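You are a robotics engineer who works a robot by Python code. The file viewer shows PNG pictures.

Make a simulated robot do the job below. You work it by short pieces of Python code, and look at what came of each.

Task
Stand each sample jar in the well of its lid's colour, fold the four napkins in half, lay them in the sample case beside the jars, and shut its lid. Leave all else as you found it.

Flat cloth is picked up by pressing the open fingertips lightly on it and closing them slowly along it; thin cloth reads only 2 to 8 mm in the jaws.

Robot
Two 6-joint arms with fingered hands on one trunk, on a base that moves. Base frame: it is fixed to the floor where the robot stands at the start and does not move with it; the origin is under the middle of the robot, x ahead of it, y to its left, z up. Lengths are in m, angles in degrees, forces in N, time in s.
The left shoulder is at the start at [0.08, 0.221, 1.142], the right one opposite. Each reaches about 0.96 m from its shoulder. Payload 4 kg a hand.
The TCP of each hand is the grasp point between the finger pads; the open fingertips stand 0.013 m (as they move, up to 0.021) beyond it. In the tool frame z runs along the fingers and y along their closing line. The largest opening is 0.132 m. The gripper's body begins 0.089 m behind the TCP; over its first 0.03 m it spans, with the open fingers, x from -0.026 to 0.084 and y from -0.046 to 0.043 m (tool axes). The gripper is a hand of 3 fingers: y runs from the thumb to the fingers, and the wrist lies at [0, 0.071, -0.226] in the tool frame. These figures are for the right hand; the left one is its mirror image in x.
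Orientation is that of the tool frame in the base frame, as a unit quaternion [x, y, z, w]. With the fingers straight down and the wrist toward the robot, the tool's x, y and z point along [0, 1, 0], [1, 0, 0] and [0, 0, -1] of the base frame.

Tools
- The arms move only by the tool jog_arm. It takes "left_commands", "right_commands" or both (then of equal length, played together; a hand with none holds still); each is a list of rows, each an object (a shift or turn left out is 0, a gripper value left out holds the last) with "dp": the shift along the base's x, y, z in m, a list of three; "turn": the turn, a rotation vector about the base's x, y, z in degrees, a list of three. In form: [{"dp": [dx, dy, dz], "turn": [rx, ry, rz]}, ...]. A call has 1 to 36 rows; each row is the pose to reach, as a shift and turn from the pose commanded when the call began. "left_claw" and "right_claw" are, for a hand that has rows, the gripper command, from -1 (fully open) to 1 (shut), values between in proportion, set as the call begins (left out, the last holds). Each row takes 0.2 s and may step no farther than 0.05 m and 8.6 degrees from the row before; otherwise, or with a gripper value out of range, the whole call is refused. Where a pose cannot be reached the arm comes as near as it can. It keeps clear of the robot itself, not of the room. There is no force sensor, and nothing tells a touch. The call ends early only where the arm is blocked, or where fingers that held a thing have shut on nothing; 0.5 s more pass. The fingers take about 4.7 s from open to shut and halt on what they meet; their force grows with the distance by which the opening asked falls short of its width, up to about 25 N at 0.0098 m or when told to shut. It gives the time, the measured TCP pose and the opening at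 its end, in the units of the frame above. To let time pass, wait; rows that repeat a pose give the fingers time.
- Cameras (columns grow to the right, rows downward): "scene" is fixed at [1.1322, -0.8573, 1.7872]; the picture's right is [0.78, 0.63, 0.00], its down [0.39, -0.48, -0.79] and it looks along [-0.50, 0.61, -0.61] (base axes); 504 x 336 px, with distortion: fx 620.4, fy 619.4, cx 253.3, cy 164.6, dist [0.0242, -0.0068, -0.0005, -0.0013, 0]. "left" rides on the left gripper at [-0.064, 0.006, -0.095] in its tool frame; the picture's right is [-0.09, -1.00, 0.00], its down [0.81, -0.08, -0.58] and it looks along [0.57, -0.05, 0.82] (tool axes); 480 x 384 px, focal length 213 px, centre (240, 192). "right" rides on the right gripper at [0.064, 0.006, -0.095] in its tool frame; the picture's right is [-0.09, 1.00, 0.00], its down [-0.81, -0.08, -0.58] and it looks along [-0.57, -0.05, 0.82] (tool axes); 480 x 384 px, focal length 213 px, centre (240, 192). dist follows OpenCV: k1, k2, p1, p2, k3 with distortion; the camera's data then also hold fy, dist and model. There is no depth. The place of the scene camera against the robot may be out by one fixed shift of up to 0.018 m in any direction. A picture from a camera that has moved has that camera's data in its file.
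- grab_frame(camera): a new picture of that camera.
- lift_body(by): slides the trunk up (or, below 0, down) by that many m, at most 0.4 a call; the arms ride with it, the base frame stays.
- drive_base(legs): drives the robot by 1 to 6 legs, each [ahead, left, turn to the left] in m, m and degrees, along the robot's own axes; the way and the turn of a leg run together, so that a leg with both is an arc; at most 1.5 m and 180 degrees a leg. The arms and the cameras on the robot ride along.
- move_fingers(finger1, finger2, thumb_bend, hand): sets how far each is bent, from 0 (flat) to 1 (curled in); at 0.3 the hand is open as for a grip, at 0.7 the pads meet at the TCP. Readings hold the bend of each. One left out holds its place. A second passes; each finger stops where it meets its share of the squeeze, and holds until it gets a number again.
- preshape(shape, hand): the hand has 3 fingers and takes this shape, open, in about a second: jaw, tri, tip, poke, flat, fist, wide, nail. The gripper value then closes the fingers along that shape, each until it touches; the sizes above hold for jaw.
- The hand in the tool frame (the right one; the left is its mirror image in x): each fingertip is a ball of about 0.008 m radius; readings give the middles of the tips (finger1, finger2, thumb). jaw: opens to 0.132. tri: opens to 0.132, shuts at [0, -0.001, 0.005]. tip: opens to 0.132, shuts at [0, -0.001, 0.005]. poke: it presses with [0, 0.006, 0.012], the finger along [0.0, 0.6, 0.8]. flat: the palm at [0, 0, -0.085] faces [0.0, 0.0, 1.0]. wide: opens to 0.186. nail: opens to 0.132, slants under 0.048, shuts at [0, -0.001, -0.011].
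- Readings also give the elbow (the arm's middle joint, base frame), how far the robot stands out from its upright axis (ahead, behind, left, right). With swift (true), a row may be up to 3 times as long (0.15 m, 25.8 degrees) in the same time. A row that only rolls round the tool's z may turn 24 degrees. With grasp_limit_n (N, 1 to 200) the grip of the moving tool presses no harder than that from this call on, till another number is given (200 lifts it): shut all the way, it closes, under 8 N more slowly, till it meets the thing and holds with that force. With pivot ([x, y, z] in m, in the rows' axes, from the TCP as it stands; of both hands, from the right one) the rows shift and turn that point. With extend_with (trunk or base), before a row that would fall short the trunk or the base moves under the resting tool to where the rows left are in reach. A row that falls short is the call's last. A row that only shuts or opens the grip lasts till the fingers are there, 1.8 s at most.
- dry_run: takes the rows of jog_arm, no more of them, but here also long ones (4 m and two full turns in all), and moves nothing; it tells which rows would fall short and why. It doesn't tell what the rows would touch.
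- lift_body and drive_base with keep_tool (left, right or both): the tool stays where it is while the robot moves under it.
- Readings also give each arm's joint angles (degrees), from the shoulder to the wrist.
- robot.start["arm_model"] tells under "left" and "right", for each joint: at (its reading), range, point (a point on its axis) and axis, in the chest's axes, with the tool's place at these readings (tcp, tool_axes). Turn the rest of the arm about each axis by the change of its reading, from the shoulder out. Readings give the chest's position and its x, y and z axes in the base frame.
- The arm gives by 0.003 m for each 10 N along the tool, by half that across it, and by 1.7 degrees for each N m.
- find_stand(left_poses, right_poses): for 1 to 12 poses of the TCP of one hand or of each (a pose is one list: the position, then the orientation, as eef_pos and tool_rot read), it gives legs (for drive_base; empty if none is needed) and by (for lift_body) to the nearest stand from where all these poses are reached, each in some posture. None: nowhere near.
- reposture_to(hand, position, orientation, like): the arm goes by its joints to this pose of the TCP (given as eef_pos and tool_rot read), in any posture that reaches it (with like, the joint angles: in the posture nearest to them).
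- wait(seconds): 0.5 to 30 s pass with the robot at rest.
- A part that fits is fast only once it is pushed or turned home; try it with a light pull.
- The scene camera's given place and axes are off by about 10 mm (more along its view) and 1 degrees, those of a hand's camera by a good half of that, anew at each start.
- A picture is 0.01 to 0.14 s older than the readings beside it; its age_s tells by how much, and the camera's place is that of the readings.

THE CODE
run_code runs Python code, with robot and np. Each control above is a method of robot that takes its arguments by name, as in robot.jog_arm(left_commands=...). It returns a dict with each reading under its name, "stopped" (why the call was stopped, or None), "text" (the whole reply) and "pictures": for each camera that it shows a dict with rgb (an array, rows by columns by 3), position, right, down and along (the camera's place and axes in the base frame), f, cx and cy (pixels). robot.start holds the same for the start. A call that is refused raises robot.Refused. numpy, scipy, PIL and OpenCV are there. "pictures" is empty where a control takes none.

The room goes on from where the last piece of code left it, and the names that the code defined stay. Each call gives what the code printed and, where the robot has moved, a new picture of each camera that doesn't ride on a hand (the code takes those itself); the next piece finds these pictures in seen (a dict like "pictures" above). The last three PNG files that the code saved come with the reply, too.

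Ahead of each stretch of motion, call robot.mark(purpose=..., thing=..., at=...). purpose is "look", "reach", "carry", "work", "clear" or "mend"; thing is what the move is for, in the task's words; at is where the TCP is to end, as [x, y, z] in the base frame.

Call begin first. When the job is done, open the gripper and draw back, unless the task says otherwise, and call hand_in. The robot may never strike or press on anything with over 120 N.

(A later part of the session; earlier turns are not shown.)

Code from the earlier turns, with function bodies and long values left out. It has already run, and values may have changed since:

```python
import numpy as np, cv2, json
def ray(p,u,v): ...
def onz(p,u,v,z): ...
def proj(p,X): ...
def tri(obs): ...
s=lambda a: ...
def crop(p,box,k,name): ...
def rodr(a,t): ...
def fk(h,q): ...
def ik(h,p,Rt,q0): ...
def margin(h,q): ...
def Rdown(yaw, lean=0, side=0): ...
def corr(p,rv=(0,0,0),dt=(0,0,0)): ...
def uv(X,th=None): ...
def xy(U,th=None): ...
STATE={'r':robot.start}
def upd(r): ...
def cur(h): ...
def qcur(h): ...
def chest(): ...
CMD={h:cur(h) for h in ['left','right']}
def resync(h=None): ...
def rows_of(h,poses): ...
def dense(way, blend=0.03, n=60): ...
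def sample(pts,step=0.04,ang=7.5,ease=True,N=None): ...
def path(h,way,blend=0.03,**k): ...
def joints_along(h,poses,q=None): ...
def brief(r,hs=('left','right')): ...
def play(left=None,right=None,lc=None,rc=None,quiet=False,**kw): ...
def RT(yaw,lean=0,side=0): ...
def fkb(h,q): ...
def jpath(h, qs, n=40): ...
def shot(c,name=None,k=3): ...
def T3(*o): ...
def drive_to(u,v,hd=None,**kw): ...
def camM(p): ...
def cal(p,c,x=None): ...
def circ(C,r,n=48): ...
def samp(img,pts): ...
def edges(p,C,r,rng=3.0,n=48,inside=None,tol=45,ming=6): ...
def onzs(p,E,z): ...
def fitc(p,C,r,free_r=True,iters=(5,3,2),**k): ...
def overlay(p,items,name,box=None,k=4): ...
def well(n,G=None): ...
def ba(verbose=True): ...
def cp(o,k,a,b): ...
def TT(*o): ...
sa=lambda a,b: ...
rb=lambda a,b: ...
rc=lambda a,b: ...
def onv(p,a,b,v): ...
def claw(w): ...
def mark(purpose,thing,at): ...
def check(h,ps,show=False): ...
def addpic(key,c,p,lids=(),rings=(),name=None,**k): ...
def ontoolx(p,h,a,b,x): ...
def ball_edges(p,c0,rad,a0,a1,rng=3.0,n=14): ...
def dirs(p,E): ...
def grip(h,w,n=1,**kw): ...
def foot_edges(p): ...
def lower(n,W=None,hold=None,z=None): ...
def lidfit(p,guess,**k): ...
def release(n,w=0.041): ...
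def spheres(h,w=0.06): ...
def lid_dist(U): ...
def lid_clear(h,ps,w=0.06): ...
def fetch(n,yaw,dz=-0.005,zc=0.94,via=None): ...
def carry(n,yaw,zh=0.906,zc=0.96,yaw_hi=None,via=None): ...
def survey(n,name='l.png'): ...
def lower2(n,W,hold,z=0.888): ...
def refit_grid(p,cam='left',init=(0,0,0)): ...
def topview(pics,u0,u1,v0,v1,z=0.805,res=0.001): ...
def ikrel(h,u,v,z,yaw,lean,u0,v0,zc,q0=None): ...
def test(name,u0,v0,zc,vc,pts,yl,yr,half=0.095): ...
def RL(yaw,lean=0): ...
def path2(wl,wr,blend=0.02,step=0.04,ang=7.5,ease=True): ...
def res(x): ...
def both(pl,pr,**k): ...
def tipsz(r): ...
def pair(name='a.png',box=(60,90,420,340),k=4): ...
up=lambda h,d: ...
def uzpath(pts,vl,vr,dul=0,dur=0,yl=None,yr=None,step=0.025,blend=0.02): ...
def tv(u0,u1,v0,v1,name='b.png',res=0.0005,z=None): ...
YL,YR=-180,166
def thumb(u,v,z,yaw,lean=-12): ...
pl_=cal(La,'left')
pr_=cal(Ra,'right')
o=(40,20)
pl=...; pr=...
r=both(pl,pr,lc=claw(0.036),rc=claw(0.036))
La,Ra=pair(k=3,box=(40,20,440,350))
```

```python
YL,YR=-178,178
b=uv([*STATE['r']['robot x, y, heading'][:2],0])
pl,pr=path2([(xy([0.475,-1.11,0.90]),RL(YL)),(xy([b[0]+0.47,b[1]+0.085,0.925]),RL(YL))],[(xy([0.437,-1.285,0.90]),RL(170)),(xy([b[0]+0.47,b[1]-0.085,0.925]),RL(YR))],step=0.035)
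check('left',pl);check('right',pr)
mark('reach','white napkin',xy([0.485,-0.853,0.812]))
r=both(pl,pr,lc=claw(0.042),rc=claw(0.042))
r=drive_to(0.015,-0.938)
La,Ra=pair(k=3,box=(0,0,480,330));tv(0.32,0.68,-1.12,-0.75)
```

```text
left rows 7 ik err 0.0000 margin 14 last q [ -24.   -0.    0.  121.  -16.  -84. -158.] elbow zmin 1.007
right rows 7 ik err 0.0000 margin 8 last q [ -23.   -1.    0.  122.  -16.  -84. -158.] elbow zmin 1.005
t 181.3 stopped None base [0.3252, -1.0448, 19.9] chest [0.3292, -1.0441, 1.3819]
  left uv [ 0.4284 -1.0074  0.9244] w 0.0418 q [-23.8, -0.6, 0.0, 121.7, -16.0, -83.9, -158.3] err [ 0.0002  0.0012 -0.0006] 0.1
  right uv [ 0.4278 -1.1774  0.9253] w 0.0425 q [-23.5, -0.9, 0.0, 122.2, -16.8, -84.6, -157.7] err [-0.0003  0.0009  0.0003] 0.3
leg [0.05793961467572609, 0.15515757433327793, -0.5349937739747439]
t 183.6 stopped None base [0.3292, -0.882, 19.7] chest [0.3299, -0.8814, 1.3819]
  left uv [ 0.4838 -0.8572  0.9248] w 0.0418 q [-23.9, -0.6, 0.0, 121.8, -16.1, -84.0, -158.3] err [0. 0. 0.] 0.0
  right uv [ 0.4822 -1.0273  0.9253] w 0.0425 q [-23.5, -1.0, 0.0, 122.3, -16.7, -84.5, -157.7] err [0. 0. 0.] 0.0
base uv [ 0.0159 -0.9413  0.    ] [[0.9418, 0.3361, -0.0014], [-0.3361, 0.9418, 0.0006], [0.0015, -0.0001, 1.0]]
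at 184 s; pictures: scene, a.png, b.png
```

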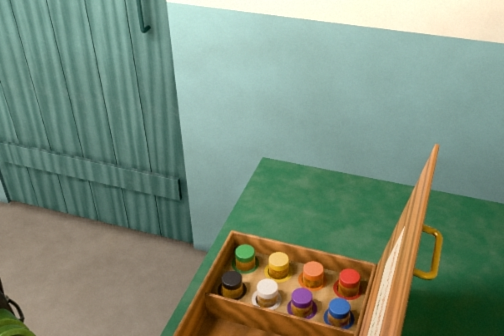

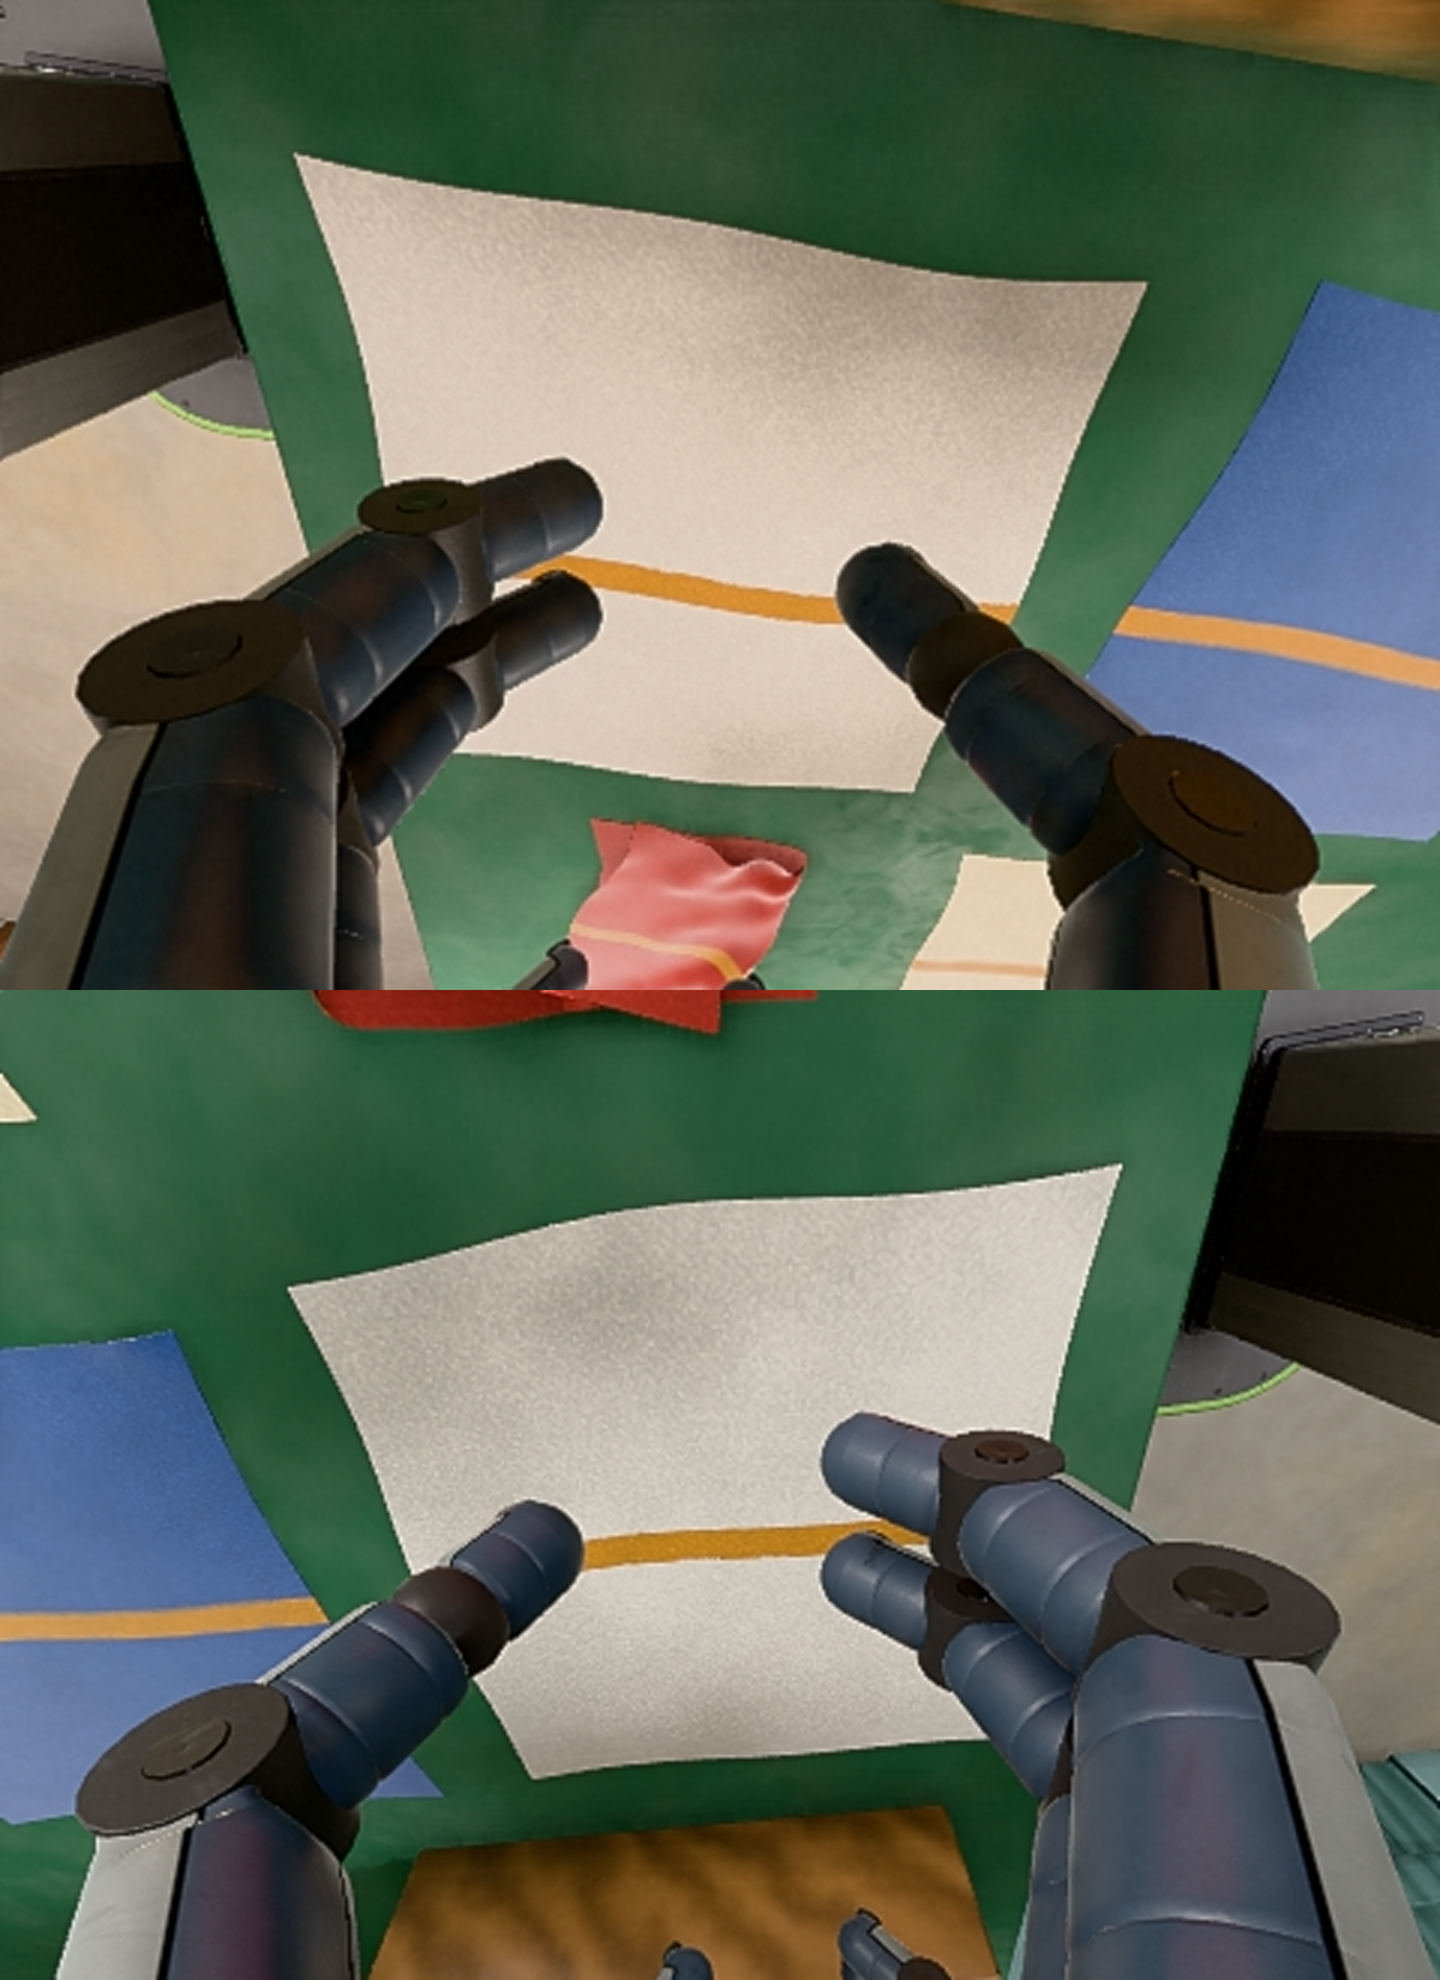

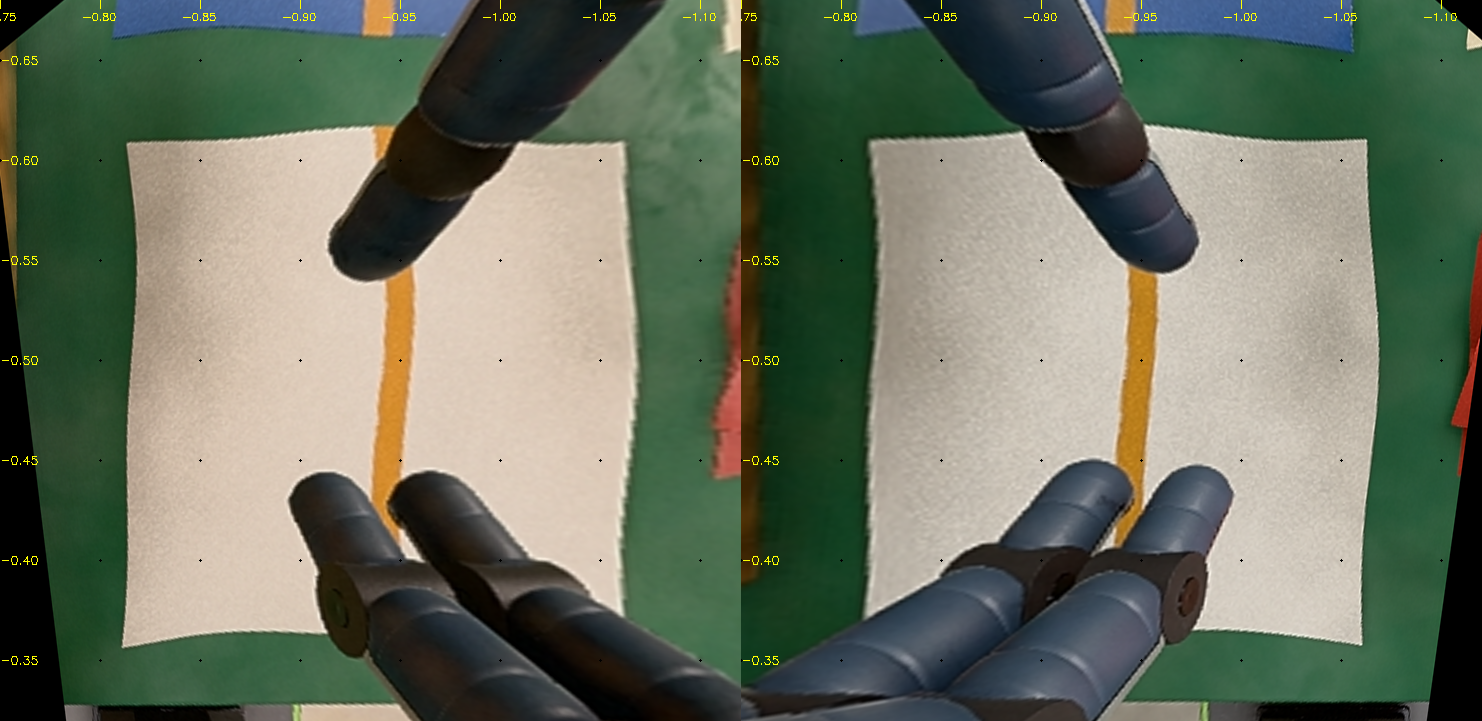

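```python
La,Ra=pair('a1.png')
```

```text
at 184 s; pictures: a1.png
```

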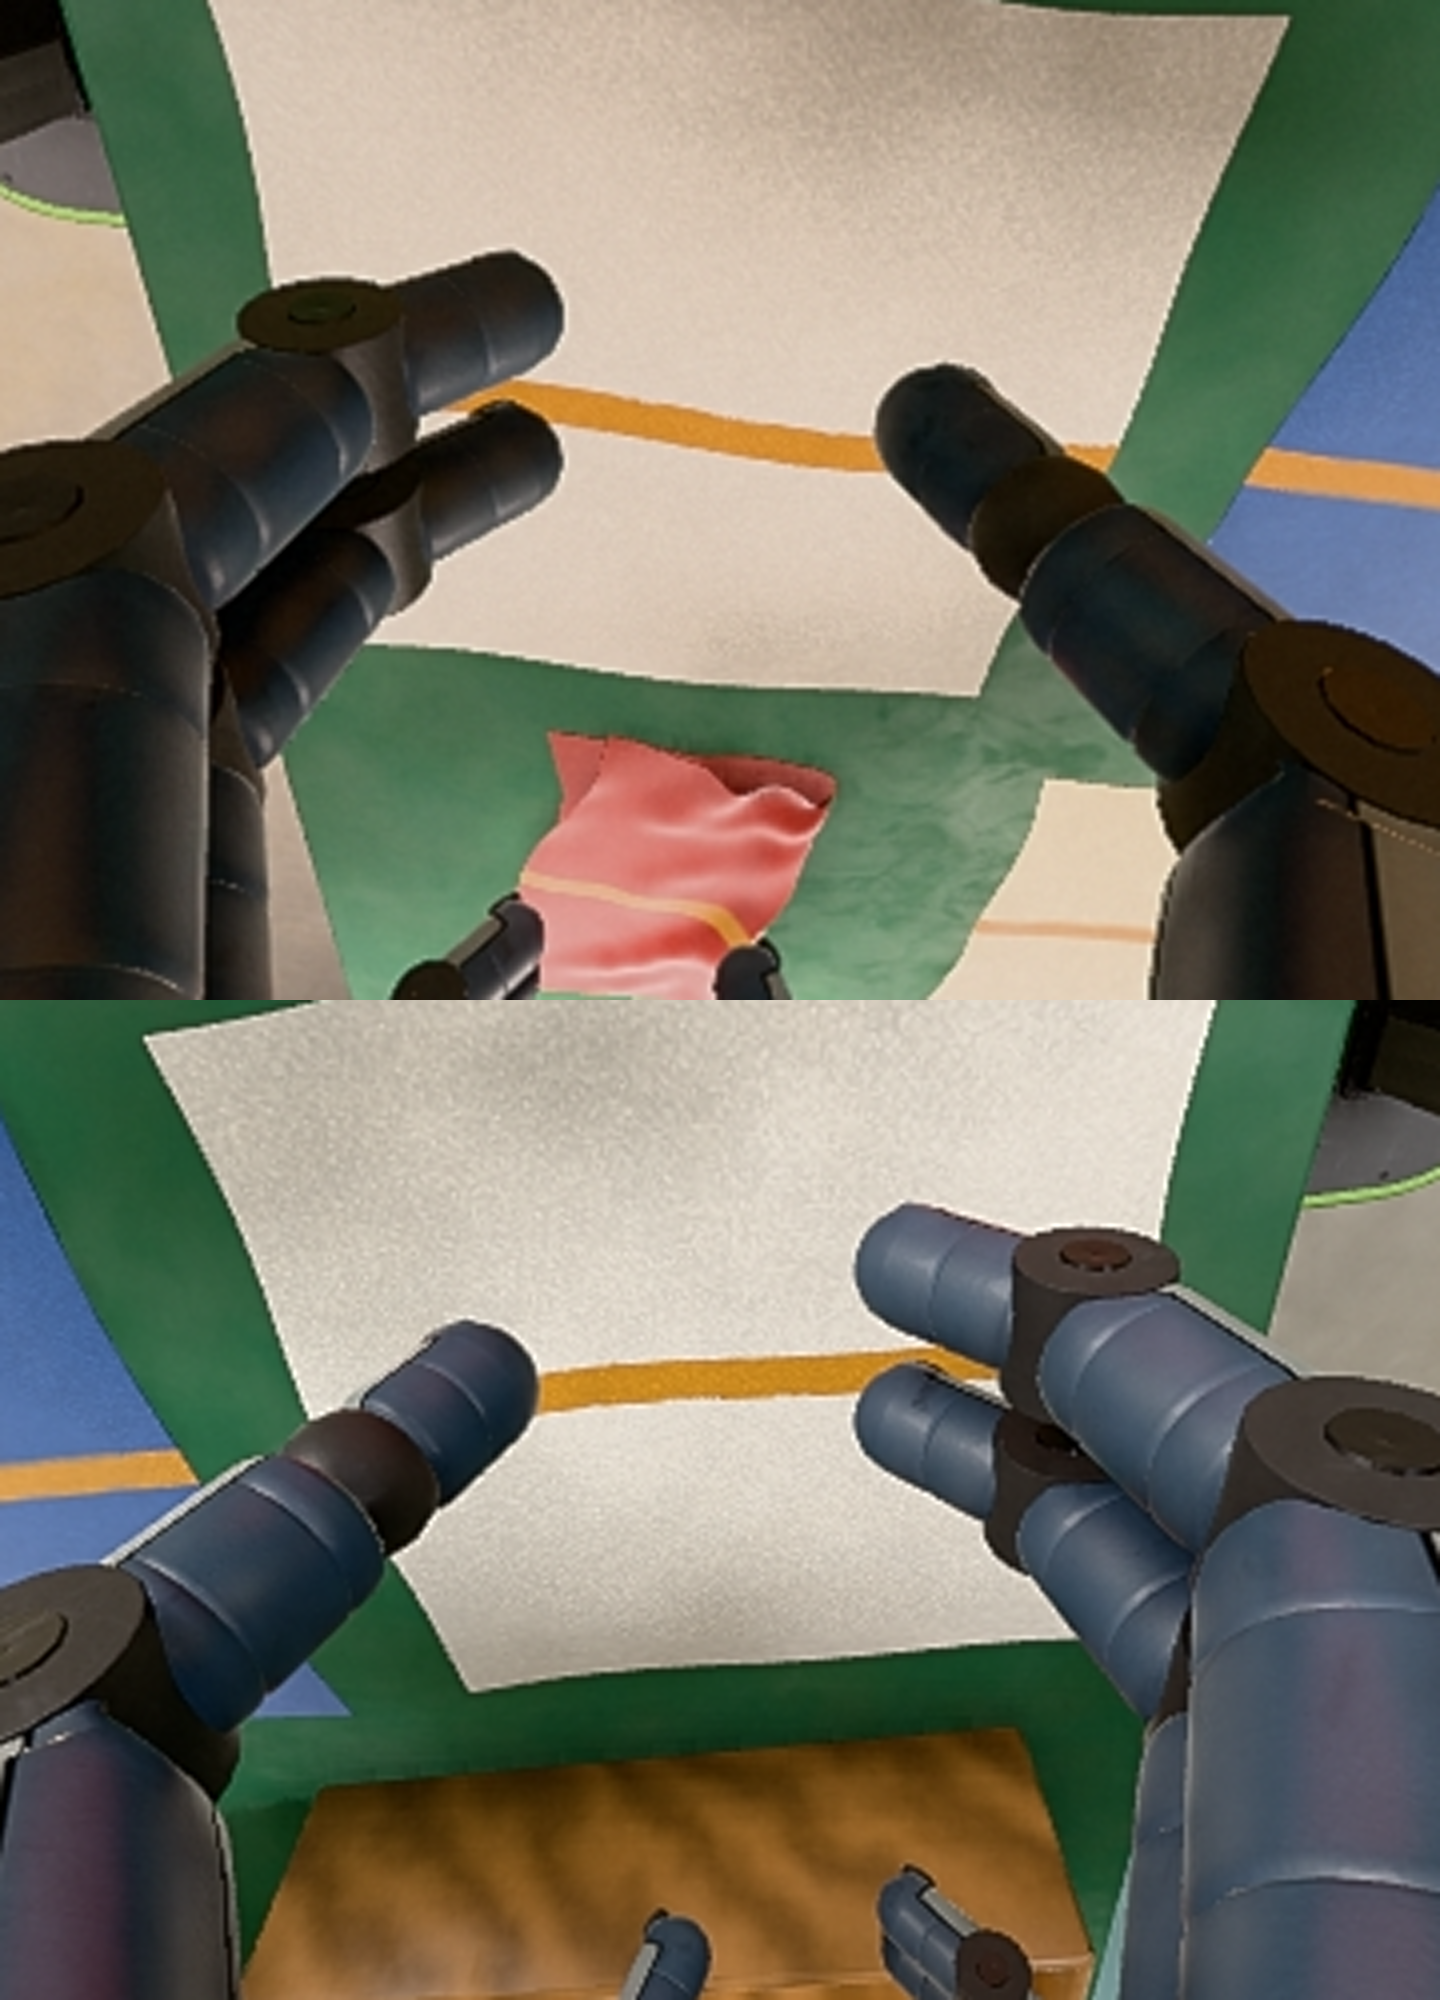

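```python
tv(0.33,0.66,-1.12,-0.77,name='b1.png')
r=STATE['r']
for h in ('left','right'):
    P0,R0=cur(h);print(h,uv(P0),r[h+'_grip_width'],[np.round(uv(P0+R0@np.array(t)),4) for t in (r[h+'_fingertips'] if not isinstance(r[h+'_fingertips'],dict) else r[h+'_fingertips'].values())])
print(r['text'])
```

```text
left [ 0.4838 -0.8572  0.9248] 0.0418 [array([ 0.4545, -0.8465,  0.9198]), array([ 0.4547, -0.87  ,  0.9201]), array([ 0.5139, -0.8554,  0.9204])]
right [ 0.4822 -1.0273  0.9253] 0.0425 [array([ 0.4525, -1.038 ,  0.9191]), array([ 0.4535, -1.0141,  0.9204]), array([ 0.5123, -1.0288,  0.921 ])]
time_s: 183.6
left_eef_pos: [0.7422, -0.6465, 0.9248]
left_tool_rot: [0.825, -0.566, 0.001, -0.001]
left_grip_width: 0.0418
left_shape: jaw
left_bend: [0.57, 0.57, 0.57]
left_fingertips: [[-0.0115, 0.029, 0.0049], [0.012, 0.0295, 0.0046], [-0.0009, -0.0301, 0.0045]]
left_joint angles: [-23.9, -0.6, 0.0, 121.8, -16.1, -84.0, -158.3]
left_elbow: [0.363, -0.649, 1.007]
right_eef_pos: [0.7975, -0.8074, 0.9253]
right_tool_rot: [0.803, -0.596, 0.0, 0.0]
right_grip_width: 0.0425
right_shape: jaw
right_bend: [0.57, 0.57, 0.57]
right_fingertips: [[0.0121, 0.0292, 0.0062], [-0.0118, 0.0293, 0.0049], [0.0001, -0.0301, 0.0043]]
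right_joint angles: [-23.5, -1.0, 0.0, 122.3, -16.7, -84.5, -157.7]
right_elbow: [0.5, -1.041, 1.006]
trunk travel left (down, up): [-0.634, 0.206]
robot x, y, heading: [0.3292, -0.882, 19.7]
stands out: [0.54, 0.29, 0.32, 0.32]
chest position: [0.3299, -0.8814, 1.3819]
chest axes: [[0.9418, 0.3361, -0.0014], [-0.3361, 0.9418, 0.0006], [0.0015, -0.0001, 1.0]]
at 184 s; pictures: b1.png
```

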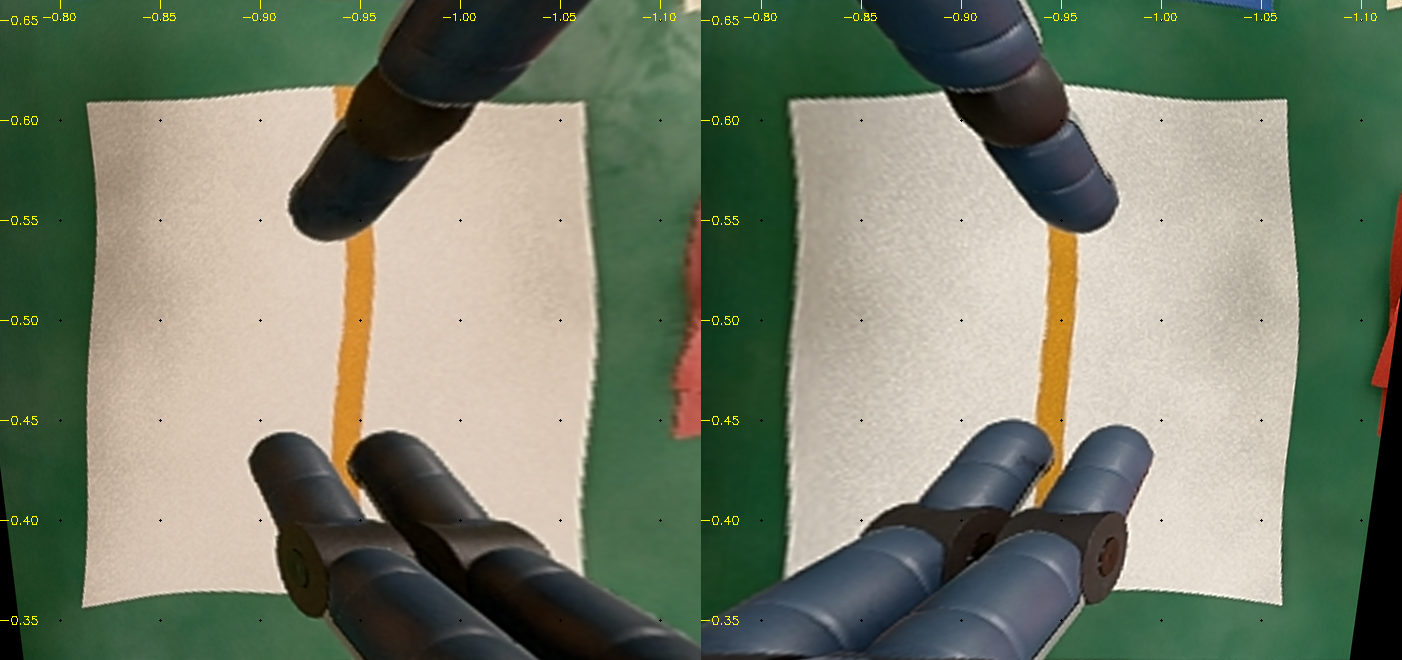

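```python
mark('reach','white napkin',xy([0.486,-0.856,0.8115]))
pl,pr=uzpath([(0.486,0.84,0),(0.486,0.8115,0)],-0.856,-1.026,step=0.025)
r=both(pl,pr);tipsz(r)
mark('work','white napkin',xy([0.486,-0.856,0.8115]))
r=both([CMD['left']],[CMD['right']],lc=1,rc=1);tipsz(r)
La,Ra=pair('a2.png')
```

```text
left rows 7 ik err 0.0000 margin 14 last q [ -23.   -5.    0.  106.  -17.  -65. -153.] elbow zmin 1.006
right rows 7 ik err 0.0000 margin 15 last q [ -23.   -5.    0.  106.  -18.  -66. -153.] elbow zmin 1.005
t 185.4 stopped None base [0.3291, -0.8821, 19.7] chest [0.3278, -0.8814, 1.3823]
  left uv [ 0.4861 -0.8558  0.8146] w 0.0428 q [-23.6, -4.7, 0.0, 106.8, -17.8, -66.0, -152.4] err [0.     0.0003 0.0031] 0.3
  right uv [ 0.4857 -1.0257  0.8146] w 0.0431 q [-23.2, -4.8, 0.0, 106.9, -17.7, -66.3, -152.6] err [-0.0004  0.0002  0.0031] 0.4
   left cmd z 0.8115 meas z 0.8146 w 0.0428 bend [0.57, 0.57, 0.57] tips [[-0.0115, 0.029, 0.0049], [0.012, 0.0295, 0.0046], [-0.0009, -0.0301, 0.0045]]
   right cmd z 0.8115 meas z 0.8146 w 0.0431 bend [0.57, 0.58, 0.57] tips [[0.0118, 0.0293, 0.0052], [-0.0118, 0.0293, 0.0049], [0.0001, -0.0301, 0.0043]]
t 188.6 stopped None base [0.329, -0.8821, 19.7] chest [0.3281, -0.8812, 1.3819]
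  left uv [ 0.4857 -0.8557  0.8133] w 0.0065 q [-23.5, -4.7, 0.0, 106.7, -17.5, -66.0, -152.5] err [-0.0004  0.0002  0.0018] 0.4
  right uv [ 0.4859 -1.0251  0.8137] w 0.0071 q [-23.2, -4.9, 0.0, 106.9, -17.5, -66.0, -152.5] err [-0.0004  0.0008  0.0022] 0.3
   left cmd z 0.8115 meas z 0.8133 w 0.0065 bend [0.65, 0.68, 0.7] tips [[-0.0127, 0.0178, 0.003], [0.0123, 0.0132, 0.004], [-0.0006, 0.0006, 0.001]]
   right cmd z 0.8115 meas z 0.8137 w 0.0071 bend [0.66, 0.67, 0.7] tips [[0.0115, 0.0154, 0.0016], [-0.0122, 0.0148, 0.004], [0.0001, 0.0006, 0.0024]]
at 189 s; pictures: scene, a2.png
```

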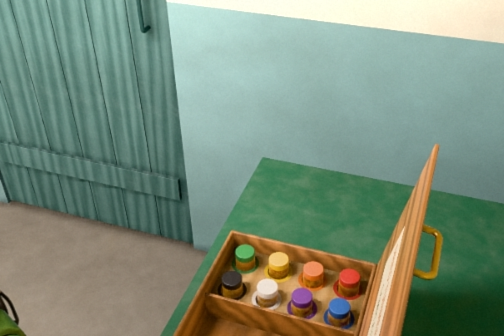

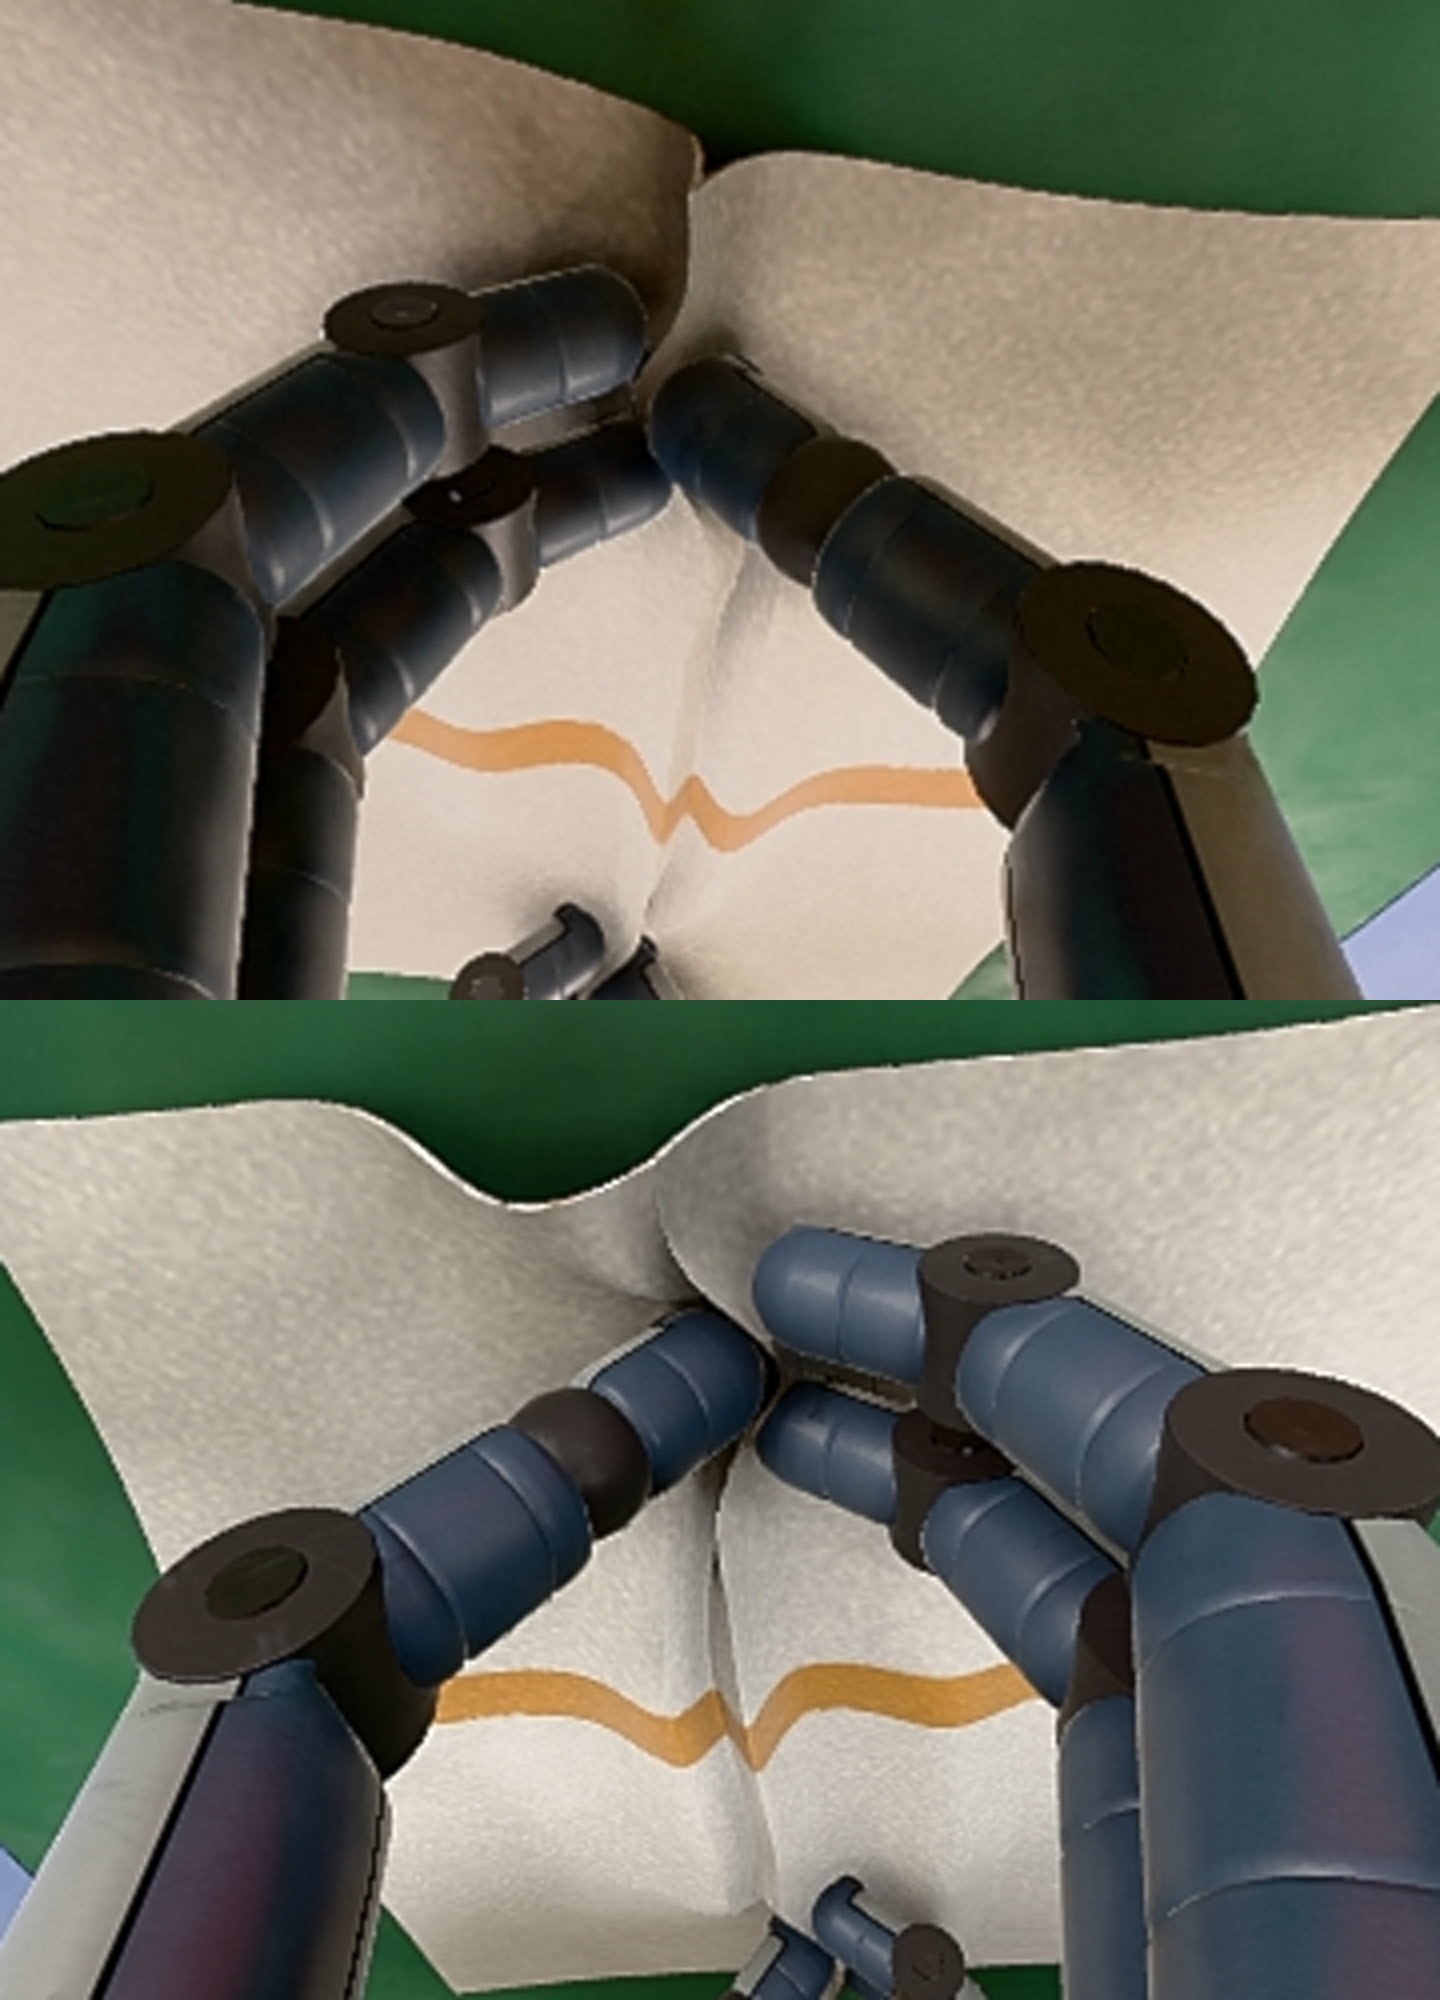

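```python
mark('work','white napkin',xy([0.486,-0.856,1.03]))
pl,pr=uzpath([(0.486,0.84,0),(0.486,1.03,0)],[-0.856,-0.855],[-1.026,-1.027],step=0.025)
r=both(pl,pr);tipsz(r)
La,Ra=pair('a3.png',box=(0,40,480,384),k=3)
```

```text
left rows 11 ik err 0.0000 margin 8 last q [ -23.   10.    0.  130.  -16. -102. -164.] elbow zmin 1.006
right rows 11 ik err 0.0000 margin 8 last q [ -23.   10.    0.  130.  -16. -102. -164.] elbow zmin 1.005
t 191.4 stopped None base [0.3291, -0.8821, 19.7] chest [0.3303, -0.8805, 1.3819]
  left uv [ 0.4862 -0.8549  1.0302] w 0.0053 q [-23.5, 9.6, 0.0, 130.6, -16.5, -102.5, -163.5] err [0.0002 0.0001 0.0002] 0.2
  right uv [ 0.4861 -1.0265  1.0299] w 0.0065 q [-23.2, 9.3, 0.0, 130.8, -16.5, -102.5, -163.6] err [-0.      0.0006 -0.0001] 0.3
   left cmd z 1.0300 meas z 1.0302 w 0.0053 bend [0.67, 0.67, 0.7] tips [[-0.0109, 0.0146, 0.0027], [0.0124, 0.013, 0.005], [-0.0003, 0.0019, 0.0013]]
   right cmd z 1.0300 meas z 1.0299 w 0.0065 bend [0.67, 0.67, 0.71] tips [[0.0116, 0.0142, 0.0022], [-0.0124, 0.0138, 0.0042], [0.0, 0.0022, 0.0006]]
at 192 s; pictures: scene
```

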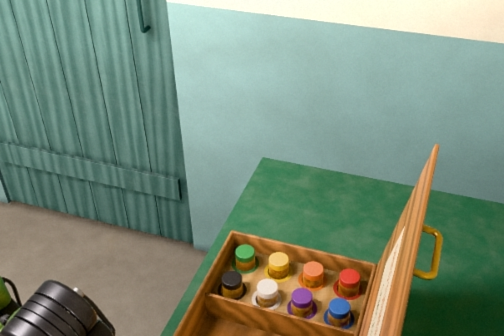

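View /workdir/runs/start0/a3.png

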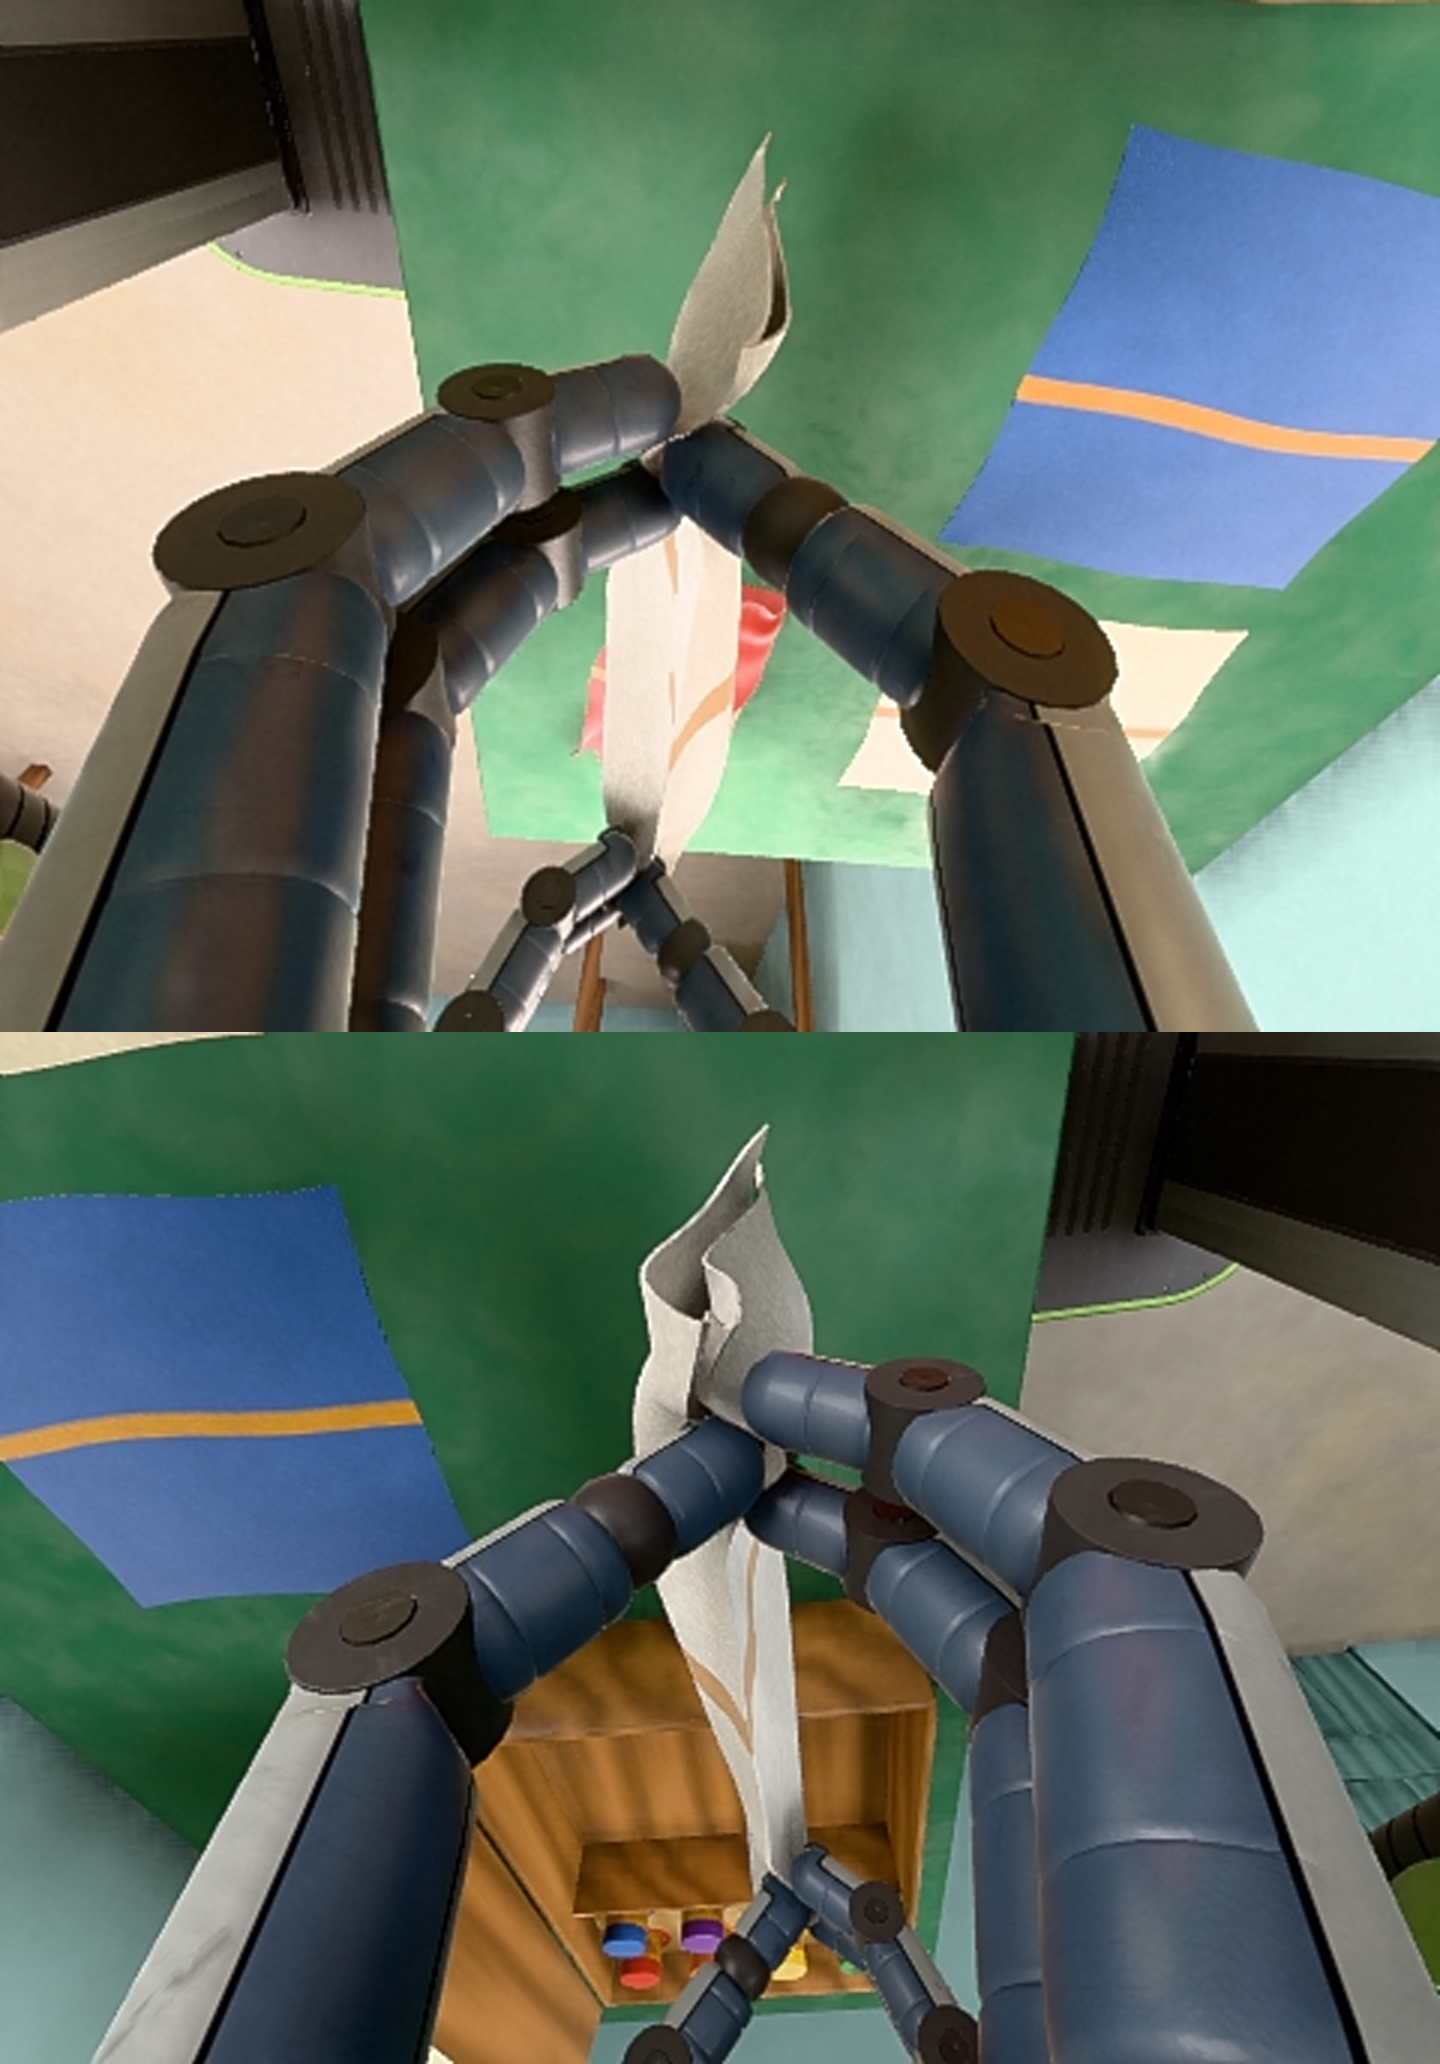

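```python
mark('carry','white napkin',xy([0.495,-0.515,1.03]))
r=drive_to(0.025,-0.601)
La,Ra=pair('a4.png',box=(0,0,480,384),k=3)
```

```text
leg [0.009643387332454952, 0.3403484577846779, -0.13994884180281986]
t 194.1 stopped None base [0.2251, -0.5576, 19.2] chest [0.2264, -0.5598, 1.3819]
  left uv [ 0.4959 -0.5199  1.0305] w 0.0053 q [-23.5, 9.6, 0.0, 130.6, -16.5, -102.5, -163.5] err [0. 0. 0.] 0.0
  right uv [ 0.4948 -0.6914  1.0298] w 0.0065 q [-23.2, 9.4, 0.0, 130.8, -16.6, -102.6, -163.6] err [0. 0. 0.] 0.0
base uv [ 0.0261 -0.6008  0.    ] [[0.9437, 0.3307, -0.0017], [-0.3307, 0.9437, 0.002], [0.0023, -0.0013, 1.0]]
at 194 s; pictures: scene
```

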